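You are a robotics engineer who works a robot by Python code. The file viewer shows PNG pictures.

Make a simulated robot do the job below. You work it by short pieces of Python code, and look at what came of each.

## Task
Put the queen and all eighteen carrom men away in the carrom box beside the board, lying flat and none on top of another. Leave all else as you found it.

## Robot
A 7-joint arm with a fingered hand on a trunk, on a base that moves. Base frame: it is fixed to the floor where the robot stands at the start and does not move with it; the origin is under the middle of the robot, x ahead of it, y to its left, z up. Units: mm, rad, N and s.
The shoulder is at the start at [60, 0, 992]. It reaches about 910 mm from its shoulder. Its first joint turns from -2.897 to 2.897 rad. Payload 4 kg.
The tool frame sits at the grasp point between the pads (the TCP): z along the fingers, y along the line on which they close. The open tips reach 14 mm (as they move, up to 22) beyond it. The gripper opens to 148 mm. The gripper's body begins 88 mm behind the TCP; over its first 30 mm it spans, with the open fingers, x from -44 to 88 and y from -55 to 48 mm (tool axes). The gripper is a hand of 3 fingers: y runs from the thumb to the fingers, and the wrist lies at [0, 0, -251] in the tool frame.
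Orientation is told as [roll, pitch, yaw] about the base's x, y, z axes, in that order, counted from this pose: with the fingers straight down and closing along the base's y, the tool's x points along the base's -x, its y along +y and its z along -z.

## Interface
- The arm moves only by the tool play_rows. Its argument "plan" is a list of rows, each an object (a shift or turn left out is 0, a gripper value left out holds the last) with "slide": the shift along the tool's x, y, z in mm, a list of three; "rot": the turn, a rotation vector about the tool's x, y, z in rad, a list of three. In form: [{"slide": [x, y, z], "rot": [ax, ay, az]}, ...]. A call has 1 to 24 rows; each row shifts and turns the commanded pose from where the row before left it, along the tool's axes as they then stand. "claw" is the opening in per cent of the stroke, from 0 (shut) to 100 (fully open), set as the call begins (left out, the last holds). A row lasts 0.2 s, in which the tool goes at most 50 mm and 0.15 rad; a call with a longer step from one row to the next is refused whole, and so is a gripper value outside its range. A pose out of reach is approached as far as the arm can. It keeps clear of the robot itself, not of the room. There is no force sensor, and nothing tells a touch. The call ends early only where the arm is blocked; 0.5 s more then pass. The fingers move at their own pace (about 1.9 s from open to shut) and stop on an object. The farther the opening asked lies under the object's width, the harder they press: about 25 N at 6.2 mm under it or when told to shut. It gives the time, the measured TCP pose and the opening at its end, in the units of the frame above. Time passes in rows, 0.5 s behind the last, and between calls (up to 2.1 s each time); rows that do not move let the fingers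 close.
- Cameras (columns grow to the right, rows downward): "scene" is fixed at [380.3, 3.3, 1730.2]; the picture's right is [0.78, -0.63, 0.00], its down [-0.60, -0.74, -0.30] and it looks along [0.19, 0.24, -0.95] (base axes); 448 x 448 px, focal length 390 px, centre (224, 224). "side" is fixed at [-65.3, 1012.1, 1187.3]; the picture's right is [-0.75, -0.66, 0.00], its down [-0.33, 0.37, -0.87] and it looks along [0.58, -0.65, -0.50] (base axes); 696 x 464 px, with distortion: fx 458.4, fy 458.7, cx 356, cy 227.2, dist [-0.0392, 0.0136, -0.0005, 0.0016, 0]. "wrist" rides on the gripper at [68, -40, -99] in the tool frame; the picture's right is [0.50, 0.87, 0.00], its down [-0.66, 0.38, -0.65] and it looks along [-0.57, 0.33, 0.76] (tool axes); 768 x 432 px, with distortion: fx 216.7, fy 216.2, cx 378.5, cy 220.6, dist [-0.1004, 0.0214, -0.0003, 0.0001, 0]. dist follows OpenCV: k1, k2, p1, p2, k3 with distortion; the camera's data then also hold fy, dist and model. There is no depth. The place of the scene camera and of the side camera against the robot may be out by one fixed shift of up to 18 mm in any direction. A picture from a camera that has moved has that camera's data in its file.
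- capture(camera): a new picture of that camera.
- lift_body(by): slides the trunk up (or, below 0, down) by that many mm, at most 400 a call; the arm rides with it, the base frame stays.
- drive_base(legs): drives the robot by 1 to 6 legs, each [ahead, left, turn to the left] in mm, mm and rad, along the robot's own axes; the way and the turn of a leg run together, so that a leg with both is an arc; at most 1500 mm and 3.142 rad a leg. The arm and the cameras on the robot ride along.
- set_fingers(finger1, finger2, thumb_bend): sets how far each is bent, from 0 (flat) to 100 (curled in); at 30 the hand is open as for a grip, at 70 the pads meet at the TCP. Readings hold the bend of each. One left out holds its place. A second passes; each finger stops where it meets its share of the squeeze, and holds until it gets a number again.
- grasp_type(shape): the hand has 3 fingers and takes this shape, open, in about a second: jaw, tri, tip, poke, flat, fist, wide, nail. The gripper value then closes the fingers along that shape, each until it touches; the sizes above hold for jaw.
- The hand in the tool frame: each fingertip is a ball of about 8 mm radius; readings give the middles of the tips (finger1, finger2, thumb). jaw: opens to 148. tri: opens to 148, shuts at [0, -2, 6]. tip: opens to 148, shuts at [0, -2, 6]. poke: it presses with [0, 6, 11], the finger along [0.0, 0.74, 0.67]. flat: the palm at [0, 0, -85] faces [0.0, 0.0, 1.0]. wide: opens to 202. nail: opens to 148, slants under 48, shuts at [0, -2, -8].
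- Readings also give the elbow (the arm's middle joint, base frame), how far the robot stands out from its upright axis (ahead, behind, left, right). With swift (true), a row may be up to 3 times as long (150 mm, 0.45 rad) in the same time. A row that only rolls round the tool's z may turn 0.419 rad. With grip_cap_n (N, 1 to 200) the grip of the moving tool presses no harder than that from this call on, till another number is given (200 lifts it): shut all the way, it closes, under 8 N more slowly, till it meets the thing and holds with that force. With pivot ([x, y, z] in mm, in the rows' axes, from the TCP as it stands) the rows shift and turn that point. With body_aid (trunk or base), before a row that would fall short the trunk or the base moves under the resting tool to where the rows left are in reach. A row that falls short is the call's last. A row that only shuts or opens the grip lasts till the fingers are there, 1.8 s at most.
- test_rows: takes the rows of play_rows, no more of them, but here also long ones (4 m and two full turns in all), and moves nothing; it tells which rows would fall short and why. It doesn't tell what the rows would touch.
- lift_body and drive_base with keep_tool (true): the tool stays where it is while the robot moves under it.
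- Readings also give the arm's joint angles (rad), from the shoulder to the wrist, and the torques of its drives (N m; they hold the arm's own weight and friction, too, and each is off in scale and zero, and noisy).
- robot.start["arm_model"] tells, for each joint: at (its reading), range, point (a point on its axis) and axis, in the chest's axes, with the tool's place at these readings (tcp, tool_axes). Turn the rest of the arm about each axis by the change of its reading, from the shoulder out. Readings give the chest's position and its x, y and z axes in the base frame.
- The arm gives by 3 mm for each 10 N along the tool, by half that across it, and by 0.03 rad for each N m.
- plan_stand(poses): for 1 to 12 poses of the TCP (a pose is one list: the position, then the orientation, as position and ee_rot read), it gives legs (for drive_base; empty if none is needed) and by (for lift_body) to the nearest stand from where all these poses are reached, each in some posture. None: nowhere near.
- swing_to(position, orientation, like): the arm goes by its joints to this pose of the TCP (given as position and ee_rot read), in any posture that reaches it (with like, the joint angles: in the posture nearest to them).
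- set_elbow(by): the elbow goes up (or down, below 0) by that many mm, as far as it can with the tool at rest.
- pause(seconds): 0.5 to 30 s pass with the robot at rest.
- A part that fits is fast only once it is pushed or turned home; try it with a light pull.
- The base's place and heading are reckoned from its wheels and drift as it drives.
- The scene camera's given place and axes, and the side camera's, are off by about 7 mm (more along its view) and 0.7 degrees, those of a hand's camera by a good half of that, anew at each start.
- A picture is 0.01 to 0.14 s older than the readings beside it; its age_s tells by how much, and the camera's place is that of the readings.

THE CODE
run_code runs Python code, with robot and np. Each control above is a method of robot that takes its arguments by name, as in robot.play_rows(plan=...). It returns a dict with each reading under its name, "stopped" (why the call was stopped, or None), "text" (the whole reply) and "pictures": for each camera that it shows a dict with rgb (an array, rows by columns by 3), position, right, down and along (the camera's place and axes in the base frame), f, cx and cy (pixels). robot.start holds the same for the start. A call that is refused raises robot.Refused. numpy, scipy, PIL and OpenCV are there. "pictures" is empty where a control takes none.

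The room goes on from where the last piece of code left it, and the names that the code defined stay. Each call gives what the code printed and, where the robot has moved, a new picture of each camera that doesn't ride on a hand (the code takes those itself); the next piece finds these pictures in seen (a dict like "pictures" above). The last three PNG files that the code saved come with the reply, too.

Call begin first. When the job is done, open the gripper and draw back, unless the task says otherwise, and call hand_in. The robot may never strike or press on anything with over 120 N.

Request:
begin()

```text
The code runs in /workdir/runs/start0.
time: 0.0
position: [497.2, -282.7, 911.6]
ee_rot: [0.001, -0.001, -0.002]
finger_gap: 148.1
shape: jaw
bend: [30.0, 30.0, 30.0]
fingertips: [[71.0, 40.8, 5.5], [-71.4, 41.1, 6.2], [-0.4, -81.9, 6.1]]
joint angles: [0.59, 0.564, 0.021, 1.417, -0.012, 1.159, -2.138]
joint torques: [-0.33, -15.01, 0.19, -5.96, -0.04, 0.04, 0.08]
elbow: [236.3, -116.3, 1257.1]
trunk travel left (down, up): [-427.0, 163.0]
robot x, y, heading: [3.8, 0.7, 0.001]
stands out: [580.0, 285.0, 340.0, 375.0]
chest position: [0.1, 0.4, 991.7]
chest axes: [[1.0, 0.0, -0.0001], [0.0, 1.0, 0.0], [0.0001, 0.0, 1.0]]
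at 0 s; pictures: scene, side
```

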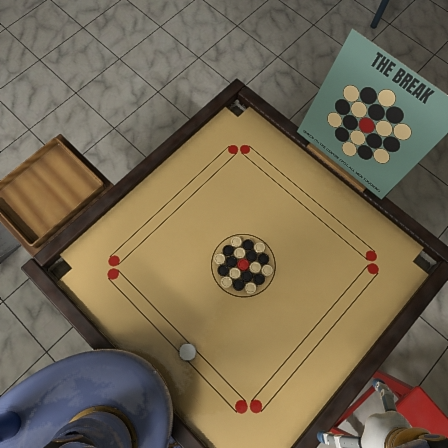

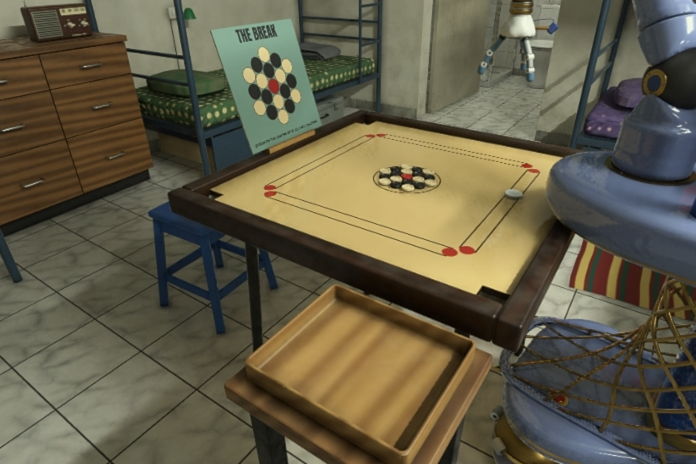

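```python
import numpy as np, cv2, json, time
from PIL import Image
print({k:v for k,v in robot.start.items() if k not in('pictures',)})
for k,v in robot.start['pictures'].items():
    print(k,{a:b for a,b in v.items() if a!='rgb'})
r=robot.capture(camera='wrist')
print(r['text'])
for k,v in r['pictures'].items():
    print(k,{a:b for a,b in v.items() if a!='rgb'})
Image.fromarray(r['pictures']['wrist']['rgb']).save('w.png')
Image.fromarray(robot.start['pictures']['scene']['rgb']).resize((1344,1344),Image.LANCZOS).save('s.png')
Image.fromarray(robot.start['pictures']['side']['rgb']).resize((1392,928),Image.LANCZOS).save('d.png')
```

```text
{'stopped': None, 'text': 'time: 0.0\nposition: [497.2, -282.7, 911.6]\nee_rot: [0.001, -0.001, -0.002]\nfinger_gap: 148.1\nshape: jaw\nbend: [30.0, 30.0, 30.0]\nfingertips: [[71.0, 40.8, 5.5], [-71.4, 41.1, 6.2], [-0.4, -81.9, 6.1]]\njoint angles: [0.59, 0.564, 0.021, 1.417, -0.012, 1.159, -2.138]\njoint torques: [-0.33, -15.01, 0.19, -5.96, -0.04, 0.04, 0.08]\nelbow: [236.3, -116.3, 1257.1]\ntrunk travel left (down, up): [-427.0, 163.0]\nrobot x, y, heading: [3.8, 0.7, 0.001]\nstands out: [580.0, 285.0, 340.0, 375.0]\nchest position: [0.1, 0.4, 991.7]\nchest axes: [[1.0, 0.0, -0.0001], [0.0, 1.0, 0.0], [0.0001, 0.0, 1.0]]', 'time': 0.0, 'position': [497.2, -282.7, 911.6], 'ee_rot': [0.001, -0.001, -0.002], 'finger_gap': 148.1, 'shape': 'jaw', 'bend': [30.0, 30.0, 30.0], 'fingertips': [[71.0, 40.8, 5.5], [-71.4, 41.1, 6.2], [-0.4, -81.9, 6.1]], 'joint angles': [0.59, 0.564, 0.021, 1.417, -0.012, 1.159, -2.138], 'joint torques': [-0.33, -15.01, 0.19, -5.96, -0.04, 0.04, 0.08], 'elbow': [236.3, -116.3, 1257.1], 'trunk travel left (down, up)': [-427.0, 163.0], 'robot x, y, heading': [3.8, 0.7, 0.001], 'stands out': [580.0, 285.0, 340.0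, 375.0], 'chest position': [0.1, 0.4, 991.7], 'chest axes': [[1.0, 0.0, -0.0001], [0.0, 1.0, 0.0], [0.0001, 0.0, 1.0]], 'arm_model': {'at': [0.59044, 0.56409, 0.02112, 1.41773, -0.01239, 1.15977, -2.13838], 'range': [[-2.86234, 2.86234], [-1.46608, 2.05949], [-2.56563, 2.56563], [0.03491, 2.56563], [-2.86234, 2.86234], [-2.00713, 2.00713], [-3.00197, 3.00197]], 'point': [[59.9, 0.0, -161.7], [59.9, 0.0, 0.2], [104.8, -30.0, 85.5], [235.5, -116.7, 265.1], [327.5, -176.0, 257.3], [497.5, -284.4, 169.4], [497.5, -284.4, 99.4]], 'axis': [[0.0001, 0.0, -1.0], [0.5568, 0.8307, 0.0], [0.4441, -0.2977, 0.8451], [0.5418, 0.8404, 0.0113], [0.7729, -0.4929, -0.3995], [0.5377, 0.8431, 0.0], [0.0001, -0.0001, -1.0]], 'slides': [False, False, False, False, False, False, False], 'tcp': [497.5, -284.4, -81.3], 'tool_axes': [[-1.0, 0.0001, -0.0001], [0.0001, 1.0, -0.0001], [0.0001, -0.0001, -1.0]]}}
scene {'position': array([ 380.3,    3.3, 1730.2]), 'right': array([ 0.779, -0.627,  0.   ]), 'down': array([-0.5975, -0.7423, -0.3034]), 'along': array([ 0.1903,  0.2364, -0.9528]), 'f': 389.7, 'cx': 224.0, 'cy': 224.0, 'age_s': 0.087}
wrist {'position': array([ 431.3, -322. , 1010.8]), 'right': array([-5.004e-01,  8.658e-01, -4.000e-04]), 'down': array([0.6552, 0.3791, 0.6534]), 'along': array([ 0.5659,  0.3267, -0.757 ]), 'f': 216.7, 'cx': 378.5, 'cy': 220.6, 'fy': 216.2, 'dist': array([-1.004e-01,  2.140e-02, -3.000e-04,  1.000e-04,  0.000e+00]), 'model': 'radial', 'age_s': 0.079}
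side {'position': array([ -65.3, 1012.1, 1187.3]), 'right': array([-0.7474, -0.6643,  0.    ]), 'down': array([-0.3302,  0.3715, -0.8678]), 'along': array([ 0.5765, -0.6486, -0.497 ]), 'f': 458.4, 'cx': 356.0, 'cy': 227.2, 'fy': 458.7, 'dist': array([-0.0392,  0.0136, -0.0005,  0.0016,  0.    ]), 'model': 'radial', 'age_s': 0.096}
taken
wrist {'position': array([ 431.3, -322. , 1010.8]), 'right': array([-5.004e-01,  8.658e-01, -4.000e-04]), 'down': array([0.6552, 0.3791, 0.6534]), 'along': array([ 0.5659,  0.3267, -0.757 ]), 'f': 216.7, 'cx': 378.5, 'cy': 220.6, 'fy': 216.2, 'dist': array([-1.004e-01,  2.140e-02, -3.000e-04,  1.000e-04,  0.000e+00]), 'model': 'radial', 'age_s': 0.079}
at 0 s; pictures: w.png, s.png, d.png
```

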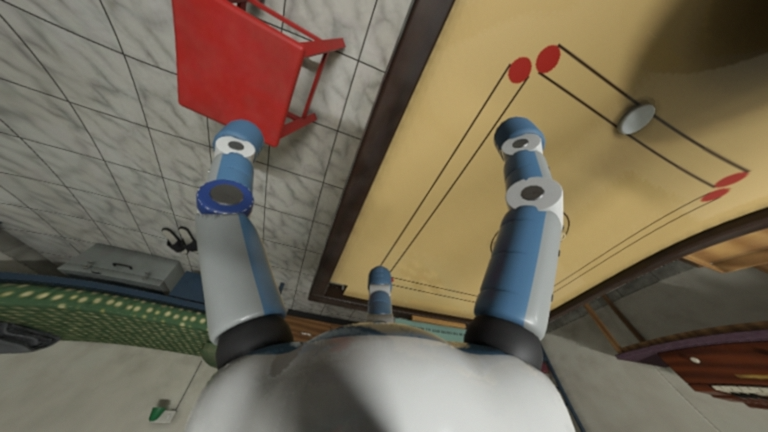

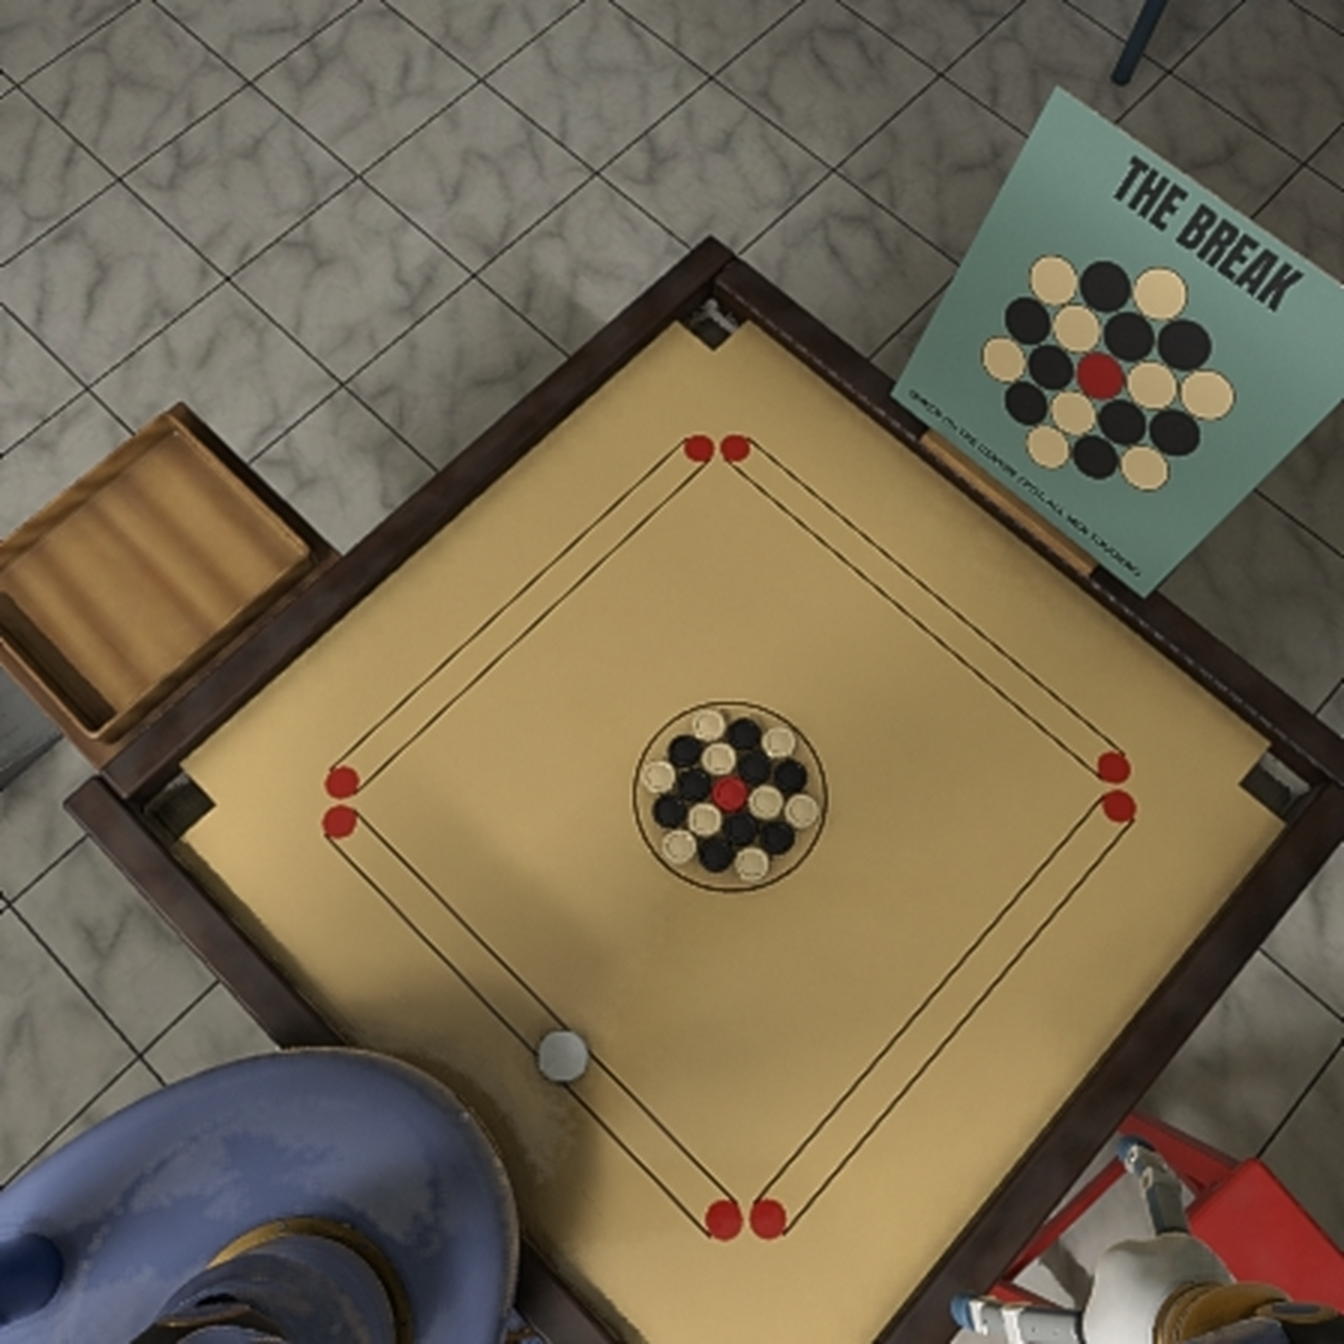

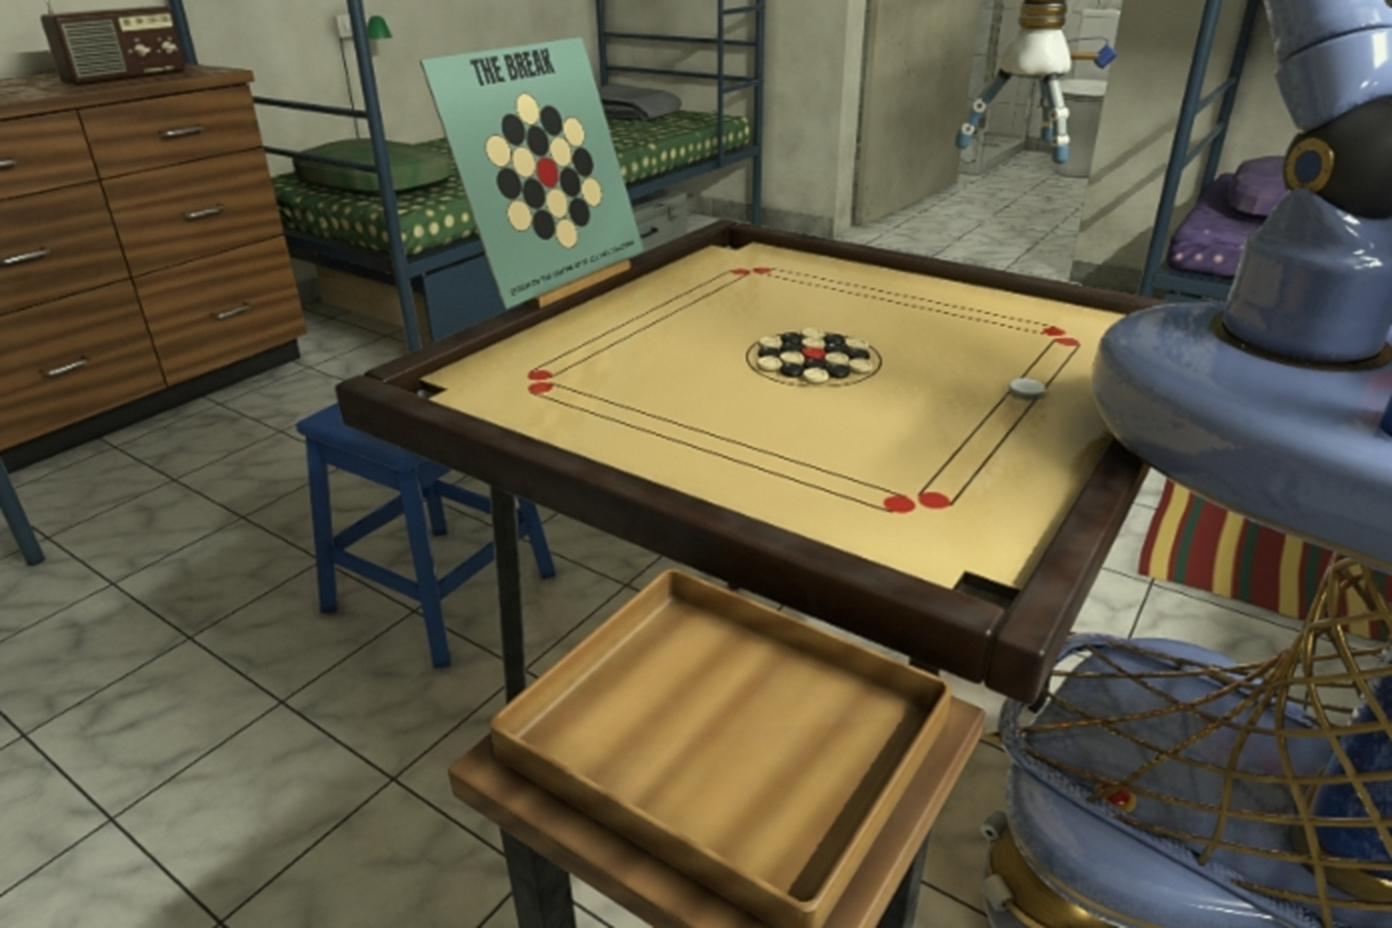

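```python
from scipy.spatial.transform import Rotation as Rot
from scipy.optimize import least_squares
def Kof(c): return np.array([[c['f'],0,c['cx']],[0,c.get('fy',c['f']),c['cy']],[0,0,1.]])
def Rof(c):
    R=np.array([c['right'],c['down'],c['along']],float).T
    u,s,vt=np.linalg.svd(R); return u@vt
def ray(c,uv):
    d=np.array(c.get('dist',np.zeros(5)),float)
    p=cv2.undistortPointsIter(np.array(uv,float).reshape(-1,1,2),Kof(c),d,None,None,(3,100,1e-9)).reshape(-1,2)
    v=np.c_[p,np.ones(len(p))]@Rof(c).T
    return v/np.linalg.norm(v,axis=1)[:,None]
def proj(c,P):
    P=np.atleast_2d(np.array(P,float)); q=(P-c['position'])@Rof(c)
    d=np.array(c.get('dist',np.zeros(5)),float)
    return cv2.projectPoints(q,np.zeros(3),np.zeros(3),Kof(c),d)[0].reshape(-1,2)
def onz(c,uv,z):
    v=ray(c,uv); t=(z-c['position'][2])/v[:,2]; return c['position']+v*t[:,None]
def tri(obs):
    A=np.zeros((3,3));b=np.zeros(3)
    for c,uv in obs:
        v=ray(c,uv)[0];M=np.eye(3)-np.outer(v,v);A+=M;b+=M@c['position']
    p=np.linalg.solve(A,b)
    return p,[round(float(np.linalg.norm(np.cross(p-c['position'],ray(c,uv)[0]))),1) for c,uv in obs]
S0=robot.start['pictures']['scene'];D0=robot.start['pictures']['side']
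def s3(p): return (np.array(p)+.5)/3-.5
def d2(p): return (np.array(p)+.5)/2-.5
pts={'queen':((730,794),(815,353)),'striker':((562,1056),(1026,385)),
'rNL1':((342,781),(899,503)),'rNL2':((340,821),(933,500)),'rFL1':((699,448),(540,387)),'rFL2':((735,447),(540,375)),
'rFR1':((1113,767),(740,271)),'rFR2':((1118,806),(762,270)),'rNR1':((767,1219),(1052,330)),'rNR2':((723,1220),(1067,342)),
'boxFar_out':((170,415),(494,722)),'boxFar_in':((312,553),(670,570)),'boxNear_in':((98,741),(948,683)),
'pocketNL':((215,803),(965,572)),'pocketFL':((714,349),(445,388)),'frameNL':((65,802),(1035,668))}
np.set_printoptions(precision=1,suppress=True,linewidth=160)
for k,(a,b) in pts.items():
    print(k,*tri([(S0,s3(a)),(D0,d2(b))]))
```

```text
queen [547.3 133.3 726.5] [3.0, 3.0]
striker [303.   52.7 730.1] [1.9, 1.9]
rNL1 [288.5 356.6 721. ] [4.3, 4.3]
rNL2 [267.6 328.9 719.8] [3.8, 3.8]
rFL1 [743.1 414.7 718.2] [2.6, 2.6]
rFL2 [770.3 393.2 718.3] [3.1, 3.1]
rFR1 [828.8 -58.1 722.4] [0.5, 0.5]
rFR2 [807.1 -85.7 722. ] [0.9, 0.9]
rNR1 [ 355.6 -144.6  724.6] [0.7, 0.7]
rNR2 [ 327.  -124.3  721.8] [1.9, 1.9]
boxFar_out [361.1 771.5 708.2] [5.6, 5.6]
boxFar_in [389.3 561.8 708.4] [4.0, 4.0]
boxNear_in [138.5 528.6 711.4] [3.1, 3.1]
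pocketNL [190.7 410.8 719.8] [4.2, 4.2]
pocketFL [825.2 491.3 718. ] [1.8, 1.8]
frameNL [ 91.9 490.6 727.9] [3.2, 3.2]
at 0 s; pictures: none, as the robot has not moved
```

```python
R0=np.diag([-1.,1,-1])
def Rtool(e): return Rot.from_euler('xyz',e).as_matrix()@R0
last=None
def upd(r):
    global last
    last=r
    if r.get('stopped'): print('STOPPED',r['stopped'])
    return r
def st(r=None):
    r=r or last
    print('t',r['time'],'pos',r['position'],'rot',r['ee_rot'],'gap',r['finger_gap'],'tips',r['fingertips'],'chestz',r['chest position'][2])
Z={'slide':[0,0,0],'rot':[0,0,0]}
r=upd(robot.grasp_type(shape='nail'));print(r['text'])
ims=[]
for c in (60,40,30,20,10,0):
    r=upd(robot.play_rows(plan=[Z],claw=c));print(c,r['bend']);st()
    if c in (30,0):
        w=robot.capture(camera='wrist')['pictures']['wrist'];ims.append(w['rgb'])
        d=robot.capture(camera='side')['pictures']['side'];Image.fromarray(d['rgb'][0:110,460:580]).resize((720,660),Image.LANCZOS).save(f'd{c}.png')
print(r['text'],list(r['pictures']))
Image.fromarray(np.vstack(ims)).save('w.png')
for z in (780,800,830): print(z,onz(S0,[s3((450,1090)),s3((300,1048)),s3((520,1230)),s3((100,1135))],z))
```

```text
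time: 0.9
position: [497.2, -282.7, 911.6]
ee_rot: [0.001, -0.001, -0.002]
finger_gap: 148.1
shape: nail
bend: [30.0, 30.0, 30.0]
fingertips: [[71.0, 40.8, 5.5], [-71.4, 41.1, 6.2], [-0.4, -81.9, 6.1]]
joint angles: [0.59, 0.564, 0.021, 1.417, -0.012, 1.159, -2.138]
joint torques: [-0.27, -15.32, 0.1, -6.12, -0.03, 0.07, 0.05]
elbow: [236.3, -116.3, 1257.1]
trunk travel left (down, up): [-427.0, 163.0]
robot x, y, heading: [3.8, 0.7, 0.001]
stands out: [580.0, 285.0, 340.0, 375.0]
chest position: [0.1, 0.4, 991.7]
chest axes: [[1.0, 0.0, -0.0001], [0.0, 1.0, 0.0], [0.0001, 0.0, 1.0]]
60 [47.0, 47.0, 45.0]
t 2.6 pos [497.2, -282.7, 911.6] rot [0.001, -0.001, -0.002] gap 89.3 tips [[43.9, 25.1, 5.3], [-43.7, 25.0, 6.4], [-0.4, -54.0, 6.5]] chestz 991.7
40 [58.0, 58.0, 48.0]
t 3.8 pos [497.2, -282.7, 911.6] rot [0.001, -0.001, -0.002] gap 59.6 tips [[30.0, 16.3, -1.7], [-30.5, 17.1, -1.6], [0.0, -36.1, -1.8]] chestz 991.7
30 [62.0, 62.0, 50.0]
t 5.0 pos [497.2, -282.7, 911.6] rot [0.001, -0.001, -0.002] gap 46.3 tips [[24.7, 14.4, -7.9], [-24.9, 14.9, -7.9], [0.0, -30.1, -7.8]] chestz 991.7
20 [68.0, 68.0, 55.0]
t 6.3 pos [497.2, -282.7, 911.6] rot [0.001, -0.001, -0.002] gap 29.1 tips [[18.7, 10.7, -9.4], [-19.3, 10.6, -8.7], [-0.6, -23.0, -8.6]] chestz 991.7
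10 [72.0, 72.0, 59.0]
t 7.8 pos [497.2, -282.7, 911.6] rot [0.001, -0.001, -0.002] gap 14.2 tips [[12.7, 6.7, -8.8], [-12.9, 6.9, -8.6], [-0.2, -16.4, -8.0]] chestz 991.7
0 [74.0, 74.0, 65.0]
t 8.9 pos [497.2, -282.7, 911.6] rot [0.001, -0.001, -0.002] gap 0.0 tips [[7.0, 2.3, -8.2], [-7.5, 4.2, -8.1], [-0.3, -5.6, -7.0]] chestz 991.7
time: 8.9
position: [497.2, -282.7, 911.6]
ee_rot: [0.001, -0.001, -0.002]
finger_gap: 0.0
shape: nail
bend: [74.0, 74.0, 65.0]
fingertips: [[7.0, 2.3, -8.2], [-7.5, 4.2, -8.1], [-0.3, -5.6, -7.0]]
joint angles: [0.59, 0.564, 0.021, 1.417, -0.012, 1.159, -2.138]
joint torques: [-0.31, -15.6, 0.19, -6.06, -0.06, 0.06, 0.07]
elbow: [236.3, -116.3, 1257.1]
joints allow a turn about the tool's z of: [5.76, -1.396]
trunk travel left (down, up): [-427.0, 163.0]
robot x, y, heading: [3.8, 0.7, 0.001]
stands out: [556.0, 285.0, 340.0, 346.0]
chest position: [0.1, 0.4, 991.7]
chest axes: [[1.0, 0.0, -0.0001], [0.0, 1.0, 0.0], [0.0001, 0.0, 1.0]] []
780 [[226.8  85.  780. ]
 [154.2 182.8 780. ]
 [210.3 -27.2 780. ]
 [  1.5 225.1 780. ]]
800 [[230.   83.3 800. ]
 [158.9 179.  800. ]
 [213.9 -26.5 800. ]
 [  9.5 220.4 800. ]]
830 [[234.9  80.7 830. ]
 [166.1 173.3 830. ]
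 [219.3 -25.6 830. ]
 [ 21.5 213.4 830. ]]
at 9 s; pictures: scene, side, d30.png, d0.png, w.png
```

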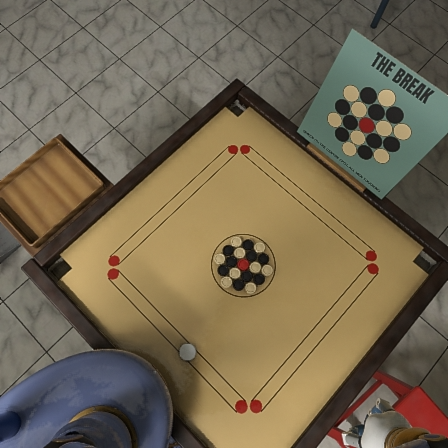

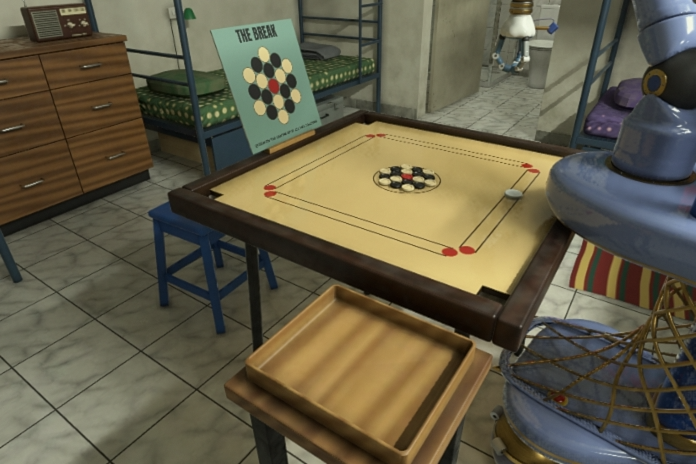

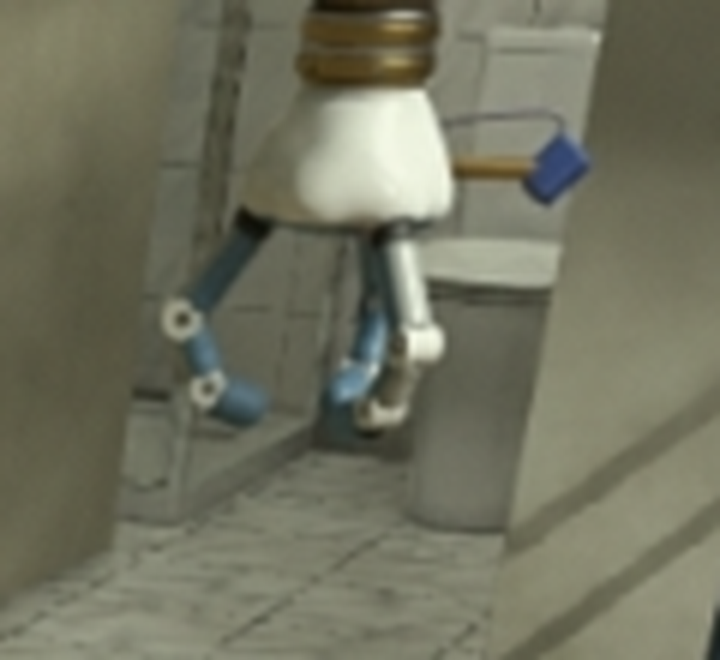

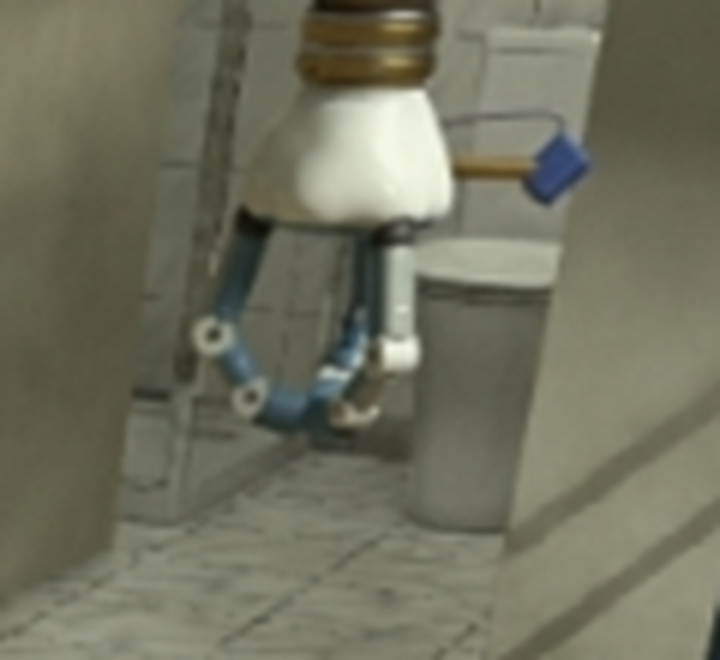

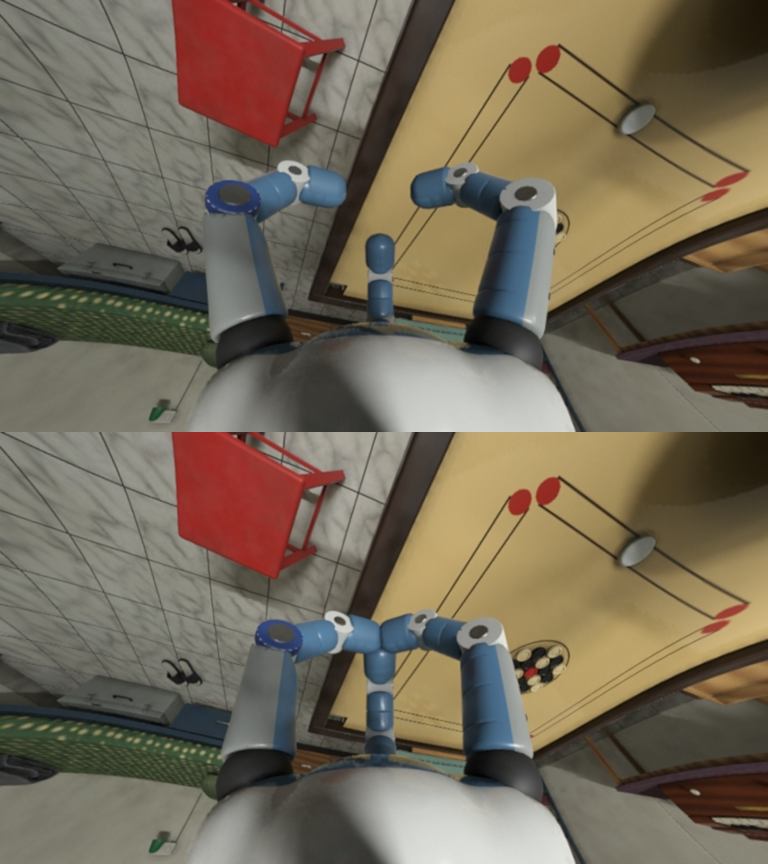

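```python
r=upd(robot.lift_body(by=60));st()
ims=[];dd=[]
def snap(cam): return robot.capture(camera=cam)['pictures'][cam]
def sidecrop():
    d=snap('side');return np.array(Image.fromarray(d['rgb'][0:80,470:570]).resize((500,400),Image.LANCZOS))
for sh in ('tip','tri'):
    r=upd(robot.grasp_type(shape=sh))
    for c in (40,30,20,0):
        r=upd(robot.play_rows(plan=[Z],claw=c));print(sh,c,r['bend']);st()
        if c==30:
            ims.append(snap('wrist')['rgb']);dd.append(sidecrop())
r=upd(robot.grasp_type(shape='poke'));st()
ims.append(snap('wrist')['rgb']);dd.append(sidecrop())
Image.fromarray(np.vstack(ims)).save('w.png');Image.fromarray(np.hstack(dd)).save('d.png')
print(r['text'])
```

```text
t 10.2 pos [496.2, -283.7, 969.1] rot [0.001, -0.001, -0.002] gap 0.0 tips [[6.2, 2.3, -7.7], [-4.9, 3.7, -8.5], [-0.9, -4.7, -7.5]] chestz 1050.7
tip 40 [55.0, 54.0, 54.0]
t 13.7 pos [496.2, -283.7, 969.4] rot [0.001, -0.001, -0.002] gap 58.7 tips [[31.9, 17.9, 5.8], [-31.9, 19.1, 6.5], [-0.1, -37.2, 5.3]] chestz 1050.7
tip 30 [62.0, 62.0, 59.0]
t 14.8 pos [496.2, -283.7, 969.4] rot [0.001, -0.001, -0.002] gap 40.3 tips [[19.5, 12.0, 4.4], [-21.2, 12.5, 3.9], [-0.4, -26.2, 5.4]] chestz 1050.7
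tip 20 [63.0, 63.0, 62.0]
t 16.1 pos [496.2, -283.7, 969.4] rot [0.001, -0.001, -0.002] gap 29.7 tips [[19.2, 11.0, 4.7], [-19.3, 10.5, 5.7], [0.0, -23.0, 6.0]] chestz 1050.7
tip 0 [70.0, 70.0, 70.0]
t 17.8 pos [496.2, -283.7, 969.5] rot [0.001, -0.001, -0.002] gap 0.2 tips [[6.1, 4.2, 6.2], [-6.0, 3.6, 7.0], [-0.6, -5.7, 6.1]] chestz 1050.7
tri 40 [56.0, 55.0, 55.0]
t 21.1 pos [496.2, -283.7, 969.5] rot [0.001, -0.001, -0.002] gap 56.1 tips [[30.3, 16.8, 6.1], [-30.5, 17.2, 5.6], [0.5, -36.8, 5.9]] chestz 1050.7
tri 30 [58.0, 58.0, 58.0]
t 22.1 pos [496.2, -283.7, 969.5] rot [0.001, -0.001, -0.002] gap 44.1 tips [[24.7, 14.7, 5.9], [-26.2, 14.6, 5.7], [0.4, -30.7, 6.4]] chestz 1050.7
tri 20 [67.0, 66.0, 62.0]
t 23.2 pos [496.2, -283.7, 969.5] rot [0.001, -0.001, -0.002] gap 28.4 tips [[13.5, 7.4, 2.8], [-15.2, 7.6, 3.9], [0.1, -18.7, 3.6]] chestz 1050.7
tri 0 [70.0, 70.0, 70.0]
t 24.9 pos [496.2, -283.7, 969.5] rot [0.001, -0.001, -0.002] gap 0.0 tips [[5.8, 4.5, 7.1], [-5.9, 4.0, 6.6], [0.2, -6.6, 5.6]] chestz 1050.7
t 26.6 pos [496.2, -283.7, 969.5] rot [0.001, -0.001, -0.002] gap 0.0 tips [[14.8, 7.8, -31.1], [-15.0, 9.1, -31.5], [-0.4, 3.5, 4.6]] chestz 1050.7
time: 26.6
position: [496.2, -283.7, 969.5]
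ee_rot: [0.001, -0.001, -0.002]
finger_gap: 0.0
shape: poke
bend: [78.0, 78.0, 93.0]
fingertips: [[14.8, 7.8, -31.1], [-15.0, 9.1, -31.5], [-0.4, 3.5, 4.6]]
joint angles: [0.592, 0.564, 0.023, 1.417, -0.014, 1.161, -2.138]
joint torques: [-0.54, -15.33, 0.03, -6.06, -0.04, 0.05, 0.06]
elbow: [234.1, -117.5, 1316.5]
trunk travel left (down, up): [-487.0, 103.0]
robot x, y, heading: [3.8, 0.7, 0.001]
stands out: [570.0, 285.0, 340.0, 344.0]
chest position: [0.1, 0.9, 1050.7]
chest axes: [[1.0, 0.0, -0.0001], [0.0, 1.0, 0.0], [0.0001, 0.0, 1.0]]
at 27 s; pictures: scene, side, w.png, d.png
```

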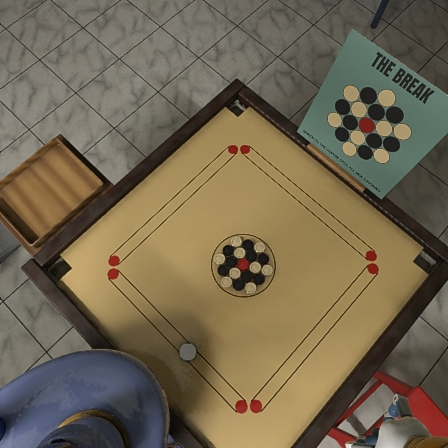

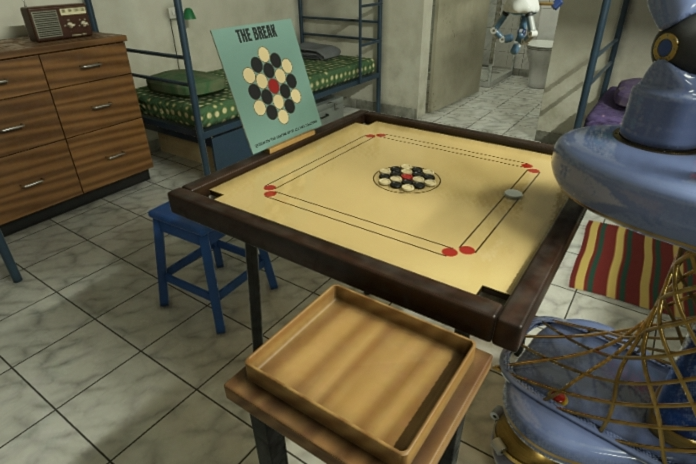

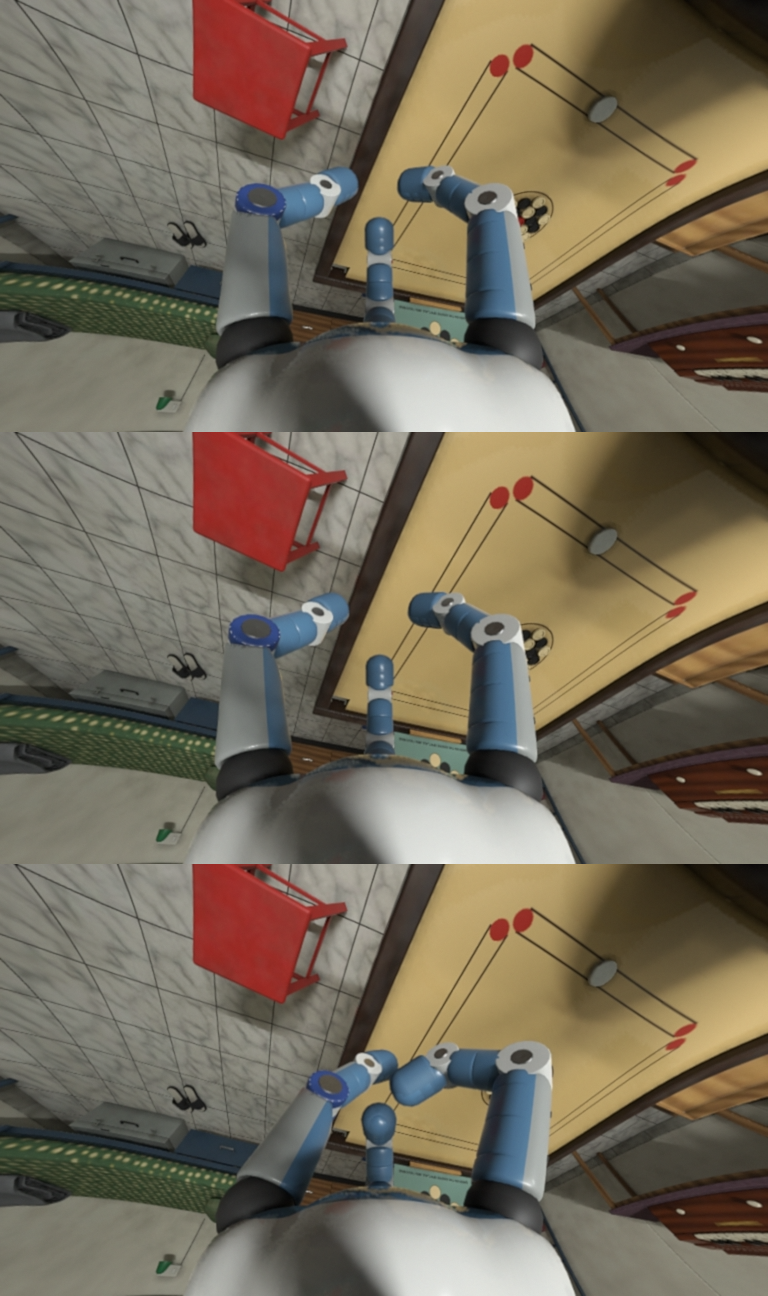

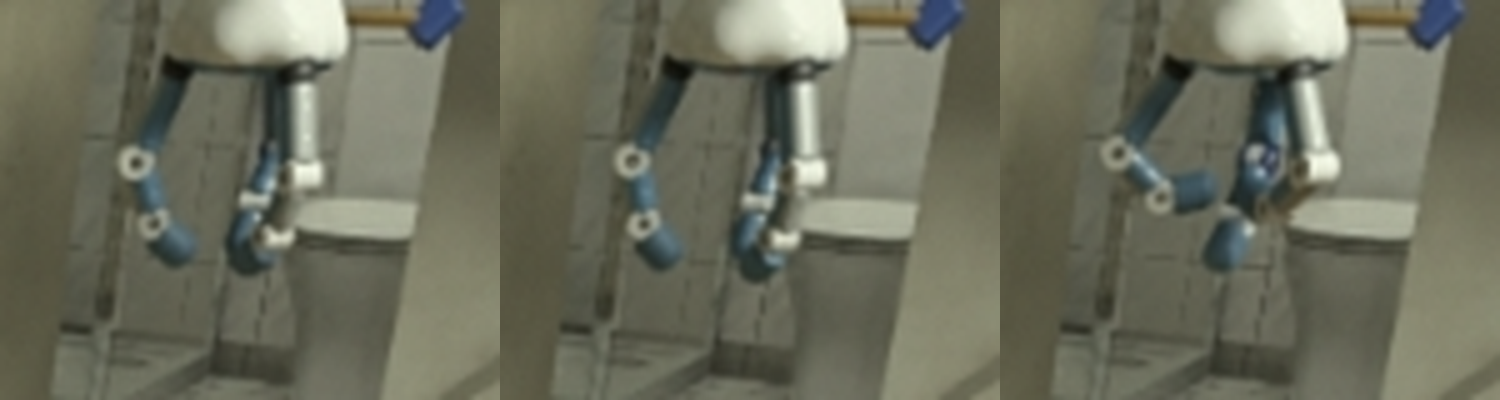

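```python
cmdP=np.array([496.8,-283.5,969.8]);cmdR=Rtool([0,0,0])
def resync():
    global cmdP,cmdR
    cmdP=np.array(last['position'],float);cmdR=Rtool(last['ee_rot'])
def mkrows(P,R,wps):
    rows=[]
    for wp in wps:
        p1=np.array(wp[0],float);R1=R if wp[1] is None else (Rtool(wp[1]) if np.ndim(wp[1])==1 else (Rtool([0,0,wp[1]]) if np.ndim(wp[1])==0 else wp[1]))
        step=wp[2] if len(wp)>2 else 40
        rv=Rot.from_matrix(R.T@R1).as_rotvec();ang=np.linalg.norm(rv)
        amax=0.30 if np.linalg.norm(rv[:2])<1e-4 and np.linalg.norm(p1-P)<1e-6 else 0.14
        n=max(1,int(np.ceil(np.linalg.norm(p1-P)/step-1e-9)),int(np.ceil(ang/amax)))
        dp=(p1-P)/n;dR=Rot.from_rotvec(rv/n).as_matrix()
        for i in range(n):
            rows.append(({'slide':[float(x) for x in R.T@dp],'rot':[float(x) for x in rv/n]},P+dp,R@dR));P=P+dp;R=R@dR
    return rows
class Stop(Exception):pass
def path(wps,hold=0,**kw):
    global cmdP,cmdR
    rows=mkrows(cmdP,cmdR,wps);rows+=[(Z,rows[-1][1],rows[-1][2])]*hold
    for i in range(0,len(rows),24):
        ch=rows[i:i+24]
        r=upd(robot.play_rows(plan=[c[0] for c in ch],**kw));kw.pop('claw',None)
        cmdP,cmdR=ch[-1][1],ch[-1][2]
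        if r.get('stopped') or np.linalg.norm(cmdP-r['position'])>12:
            print(r['text']);print('cmd',cmdP);resync();raise Stop()
    return r
def goto(p,e=None,step=40,**kw): return path([(p,e,step)],**kw)
def claw(c,n=1,**kw): return upd(robot.play_rows(plan=[Z]*n,claw=c,**kw))
shots=[]
def wshot(tag=''):
    c=snap('wrist');c=dict(c);c['tp']=np.array(last['position']);c['tR']=Rtool(last['ee_rot']);c['cP']=cmdP.copy();c['cR']=cmdR.copy();c['tag']=tag;shots.append(c);return c
upd(robot.grasp_type(shape='wide'))
ims=[]
for p,y in [((520,0,900),0),((560,140,880),0),((560,140,820),0),((547,133,820),-1.2),((547,133,820),-2.4),((547,133,820),-3.6)]:
    goto(p,y,hold=2);st();print(last['joint angles'],np.array(last['position'])-cmdP);ims.append(wshot('cal')['rgb'])
Image.fromarray(np.vstack([np.hstack(ims[i:i+2]) for i in (0,2,4)])).save('w.png')
```

```text
t 29.8 pos [520.1, -0.6, 901.6] rot [-0.001, -0.001, -0.002] gap 202.0 tips [[95.1, 55.3, -12.0], [-95.2, 55.1, -11.8], [-0.3, -109.3, -14.2]] chestz 1050.7
[0.099, 0.489, 0.124, 1.782, -0.079, 0.874, -1.51] [ 0.1 -0.6  1.6]
t 31.0 pos [560.5, 139.6, 880.4] rot [-0.001, 0.001, -0.002] gap 202.0 tips [[95.1, 55.3, -12.0], [-95.2, 55.1, -11.8], [-0.3, -109.3, -14.2]] chestz 1050.7
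[-0.168, 0.675, 0.15, 1.531, -0.117, 0.946, -1.215] [ 0.5 -0.4  0.4]
t 32.0 pos [561.8, 138.6, 821.8] rot [0.001, -0.001, -0.002] gap 202.0 tips [[95.1, 55.3, -12.0], [-95.2, 55.1, -11.8], [-0.3, -109.3, -14.2]] chestz 1052.2
[-0.188, 0.775, 0.117, 1.56, -0.112, 0.813, -1.22] [ 1.8 -1.4  1.8]
t 34.3 pos [547.3, 130.7, 821.7] rot [0.001, 0.001, -1.2] gap 202.0 tips [[95.1, 55.3, -12.0], [-95.2, 55.1, -11.8], [-0.3, -109.3, -14.2]] chestz 1052.2
[-0.375, 0.74, -0.157, 1.635, 0.152, 0.775, -0.22] [ 0.3 -2.3  1.7]
t 35.6 pos [547.2, 132.6, 820.4] rot [-0.003, 0.0, -2.404] gap 202.0 tips [[95.1, 55.3, -12.0], [-95.2, 55.1, -11.8], [-0.3, -109.3, -14.2]] chestz 1052.4
[-0.579, 0.787, -0.452, 1.628, 0.435, 0.827, 0.778] [ 0.2 -0.4  0.4]
t 36.9 pos [548.1, 133.1, 821.1] rot [-0.003, 0.005, 2.68] gap 202.0 tips [[95.1, 55.3, -12.0], [-95.2, 55.1, -11.8], [-0.3, -109.3, -14.2]] chestz 1052.4
[-0.745, 0.862, -0.702, 1.634, 0.677, 0.897, 1.812] [1.1 0.1 1.1]
at 37 s; pictures: scene, side, w.png
```

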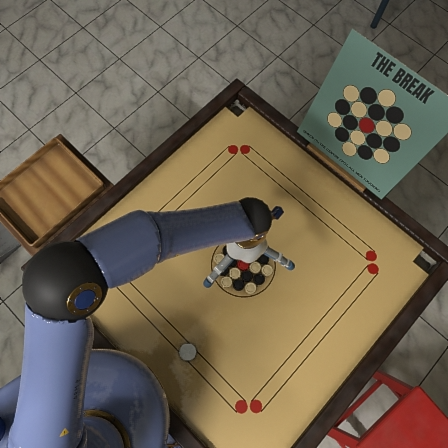

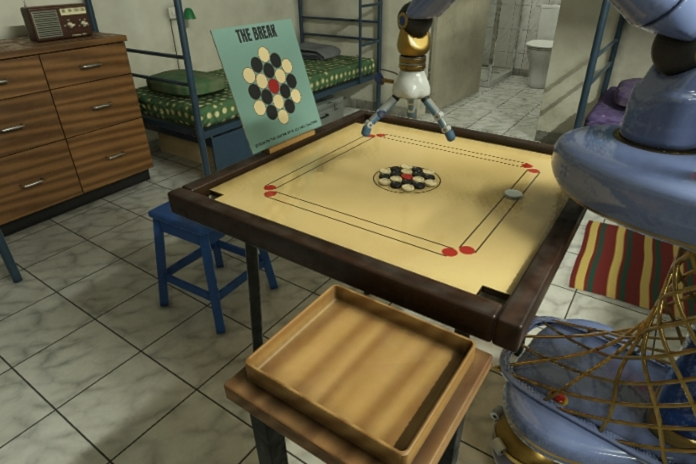

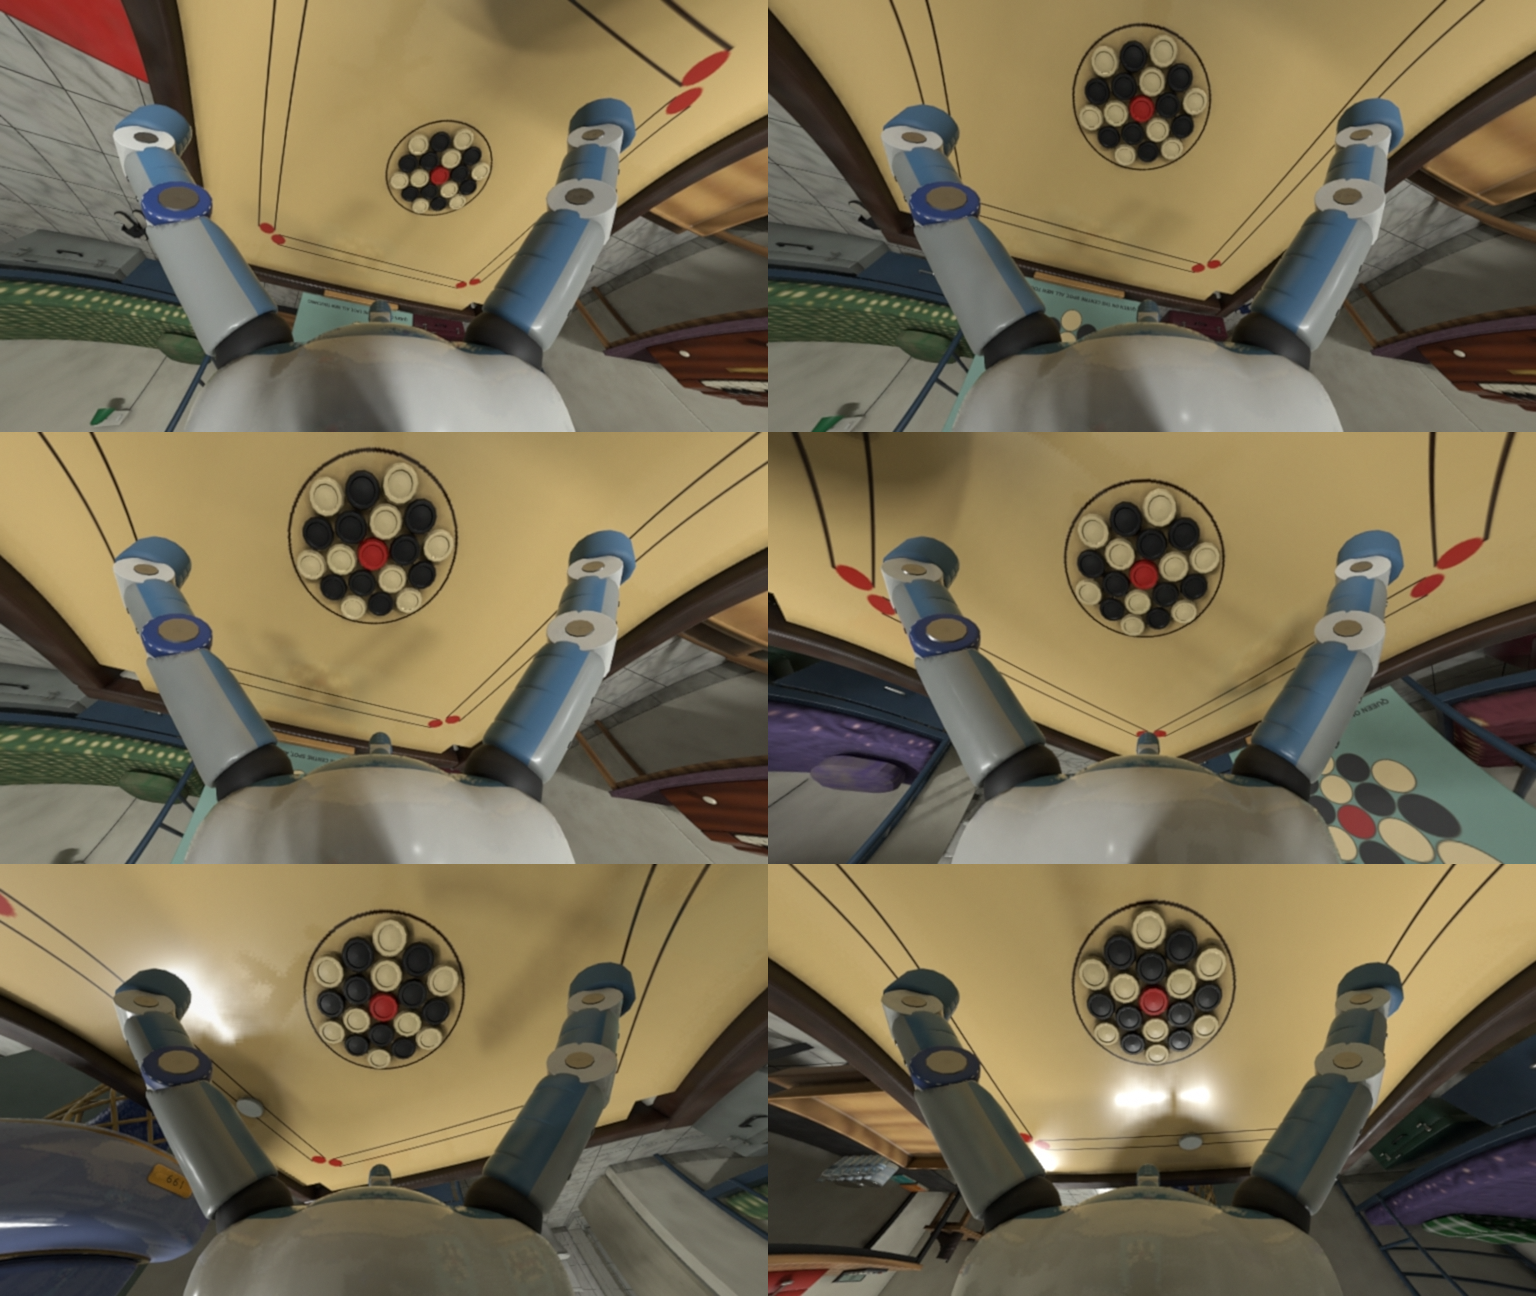

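```python
for p,y in [((530,110,770),-2.4),((547,133,770),-1.2),((540,120,770),0),((420,40,800),0),((680,300,800),0.3),((380,300,800),0.9),((500,170,860),0.9)]:
    if cmdP[2]<790 and np.linalg.norm(np.array(p)[:2]-cmdP[:2])>60: goto((cmdP[0],cmdP[1],800))
    goto(p,y,hold=2);print(last['joint angles'],np.array(last['position'])-cmdP,last['ee_rot']);wshot('cal')
ims=[s['rgb'] for s in shots[6:12]]
Image.fromarray(np.vstack([np.hstack(ims[i:i+2]) for i in (0,2,4)])).save('w.png')
for s in shots:
    print(s['tR'].T@(s['position']-s['tp']),np.round(Rot.from_matrix(s['tR'].T@Rof(s)).as_rotvec()*1000,1))
Image.fromarray(shots[7]['rgb'][20:280,250:510]).resize((1040,1040),Image.LANCZOS).save('z.png')
```

```text
[-0.517, 0.829, -0.387, 1.731, 0.464, 0.668, 0.702] [ 1.5 -1.4  0.1] [0.004, 0.005, -2.396]
[-0.353, 0.841, -0.122, 1.628, 0.143, 0.681, -0.216] [ 0.4 -1.2 -0.2] [-0.002, -0.002, -1.197]
[-0.115, 0.822, 0.175, 1.677, -0.211, 0.654, -1.173] [ 2.  -2.   0.2] [0.0, -0.005, 0.004]
[0.065, 0.51, 0.194, 2.21, -0.218, 0.44, -1.269] [ 0.  -1.5  0.5] [0.002, 0.0, 0.001]
time: 48.4
position: [663.4, 280.8, 801.4]
ee_rot: [-0.001, -0.002, 0.283]
finger_gap: 202.0
shape: wide
bend: [4.0, 5.0, 0.0]
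fingertips: [[95.1, 55.3, -12.0], [-95.2, 55.1, -11.8], [-0.3, -109.3, -14.2]]
joint angles: [-0.412, 1.428, 0.209, 0.251, -0.209, 1.464, -1.389]
joint torques: [-0.02, -20.4, 0.38, -6.01, -0.07, -0.04, 0.11]
elbow: [367.1, 141.7, 1046.7]
out of reach, approached as far as the arm can: row 10 (row 10: the arm is stretched; short by 26.0 mm and 0.017 rad)
joints allow a turn about the tool's z of: [4.363, -1.571]
trunk travel left (down, up): [-487.0, 103.0]
robot x, y, heading: [3.8, 0.7, 0.001]
stands out: [752.0, 285.0, 374.0, 261.0]
chest position: [-1.2, 0.8, 1037.2]
chest axes: [[1.0, 0.0, -0.0001], [0.0, 1.0, -0.0001], [0.0001, 0.0001, 1.0]]
cmd [680. 300. 800.]
Traceback (most recent call last):
  File "code6", line 4, in <module>
    goto(p,y,hold=2);print(last['joint angles'],np.array(last['position'])-cmdP,last['ee_rot']);wshot('cal')
    ~~~~^^^^^^^^^^^^
  File "code5", line 29, in goto
    def goto(p,e=None,step=40,**kw): return path([(p,e,step)],**kw)
                                            ~~~~^^^^^^^^^^^^^^^^^^^
  File "code5", line 27, in path
    print(r['text']);print('cmd',cmdP);resync();raise Stop()
                                                ^^^^^^^^^^^^
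Stop
at 48 s; pictures: scene, side
```

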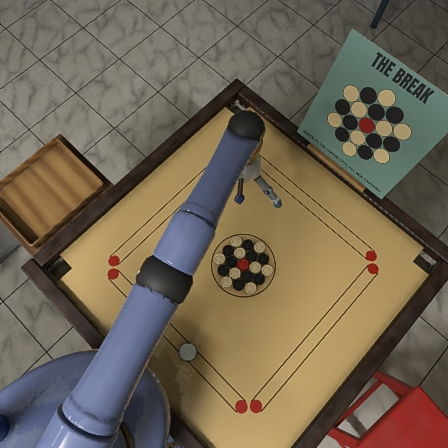

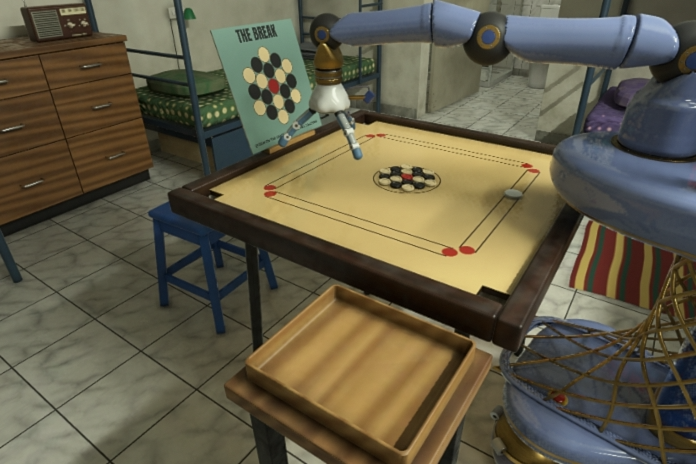

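```python
for p,y in [((500,170,860),0.9),((380,300,800),0.9),((300,480,880),0.9)]:
    goto(p,y,hold=2);print(last['joint angles'],np.array(last['position'])-cmdP,last['ee_rot'],last['chest position']);wshot('cal')
ims=[s['rgb'] for s in shots[7:13]]
Image.fromarray(np.vstack([np.hstack(ims[i:i+2]) for i in (0,2,4)])).save('w.png')
for s in shots:
    print(s['tR'].T@(s['position']-s['tp']),np.round(Rot.from_matrix(s['tR'].T@Rof(s)).as_rotvec()*1000,1))
Image.fromarray(shots[7]['rgb'][20:280,250:510]).resize((1040,1040),Image.LANCZOS).save('z.png')
```

```text
[-0.073, 0.6, 0.393, 1.768, -0.298, 0.834, -1.861] [-1.9  1.3  0.4] [0.001, 0.005, 0.896] [0.5, -0.5, 1043.6]
[-0.475, 0.674, 0.353, 1.918, -0.379, 0.621, -1.396] [-1.3  0.1 -0.2] [0.0, 0.005, 0.896] [0.8, -0.5, 1052.9]
[-0.84, 0.763, 0.417, 1.438, -0.333, 1.019, -1.133] [-0.2  0.9  0.3] [-0.001, 0.007, 0.894] [0.9, -0.5, 1052.9]
[ 66.6 -40.4 -98.2] [-645.3 -370.6  999.9]
[  67.   -39.6 -100.5] [-643.2 -371.1 1000.5]
[ 67.3 -38.1 -98.9] [-644.5 -371.1  999.1]
[ 69.1 -37.1 -98.7] [-646.9 -371.7 1001.6]
[ 69.6 -38.2 -99.7] [-646.5 -371.6  999.5]
[ 71.3 -39.9 -99.3] [-644.9 -372.3 1001.2]
[  69.9  -38.7 -100.3] [-646.3 -374.9 1002.1]
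[  68.2  -38.2 -100.3] [-647.4 -371.3 1001.8]
[ 67.5 -37.5 -99.6] [-645.9 -371.6 1001.7]
[ 66.7 -38.5 -99.9] [-644.3 -371.9 1000.2]
[ 67.7 -40.9 -98.9] [-645.1 -375.1  999.6]
[ 66.9 -39.4 -99.6] [-646.7 -372.6 1001.9]
[  67.   -40.2 -100. ] [-645.3 -372.3  999.7]
at 54 s; pictures: scene, side, w.png, z.png
```

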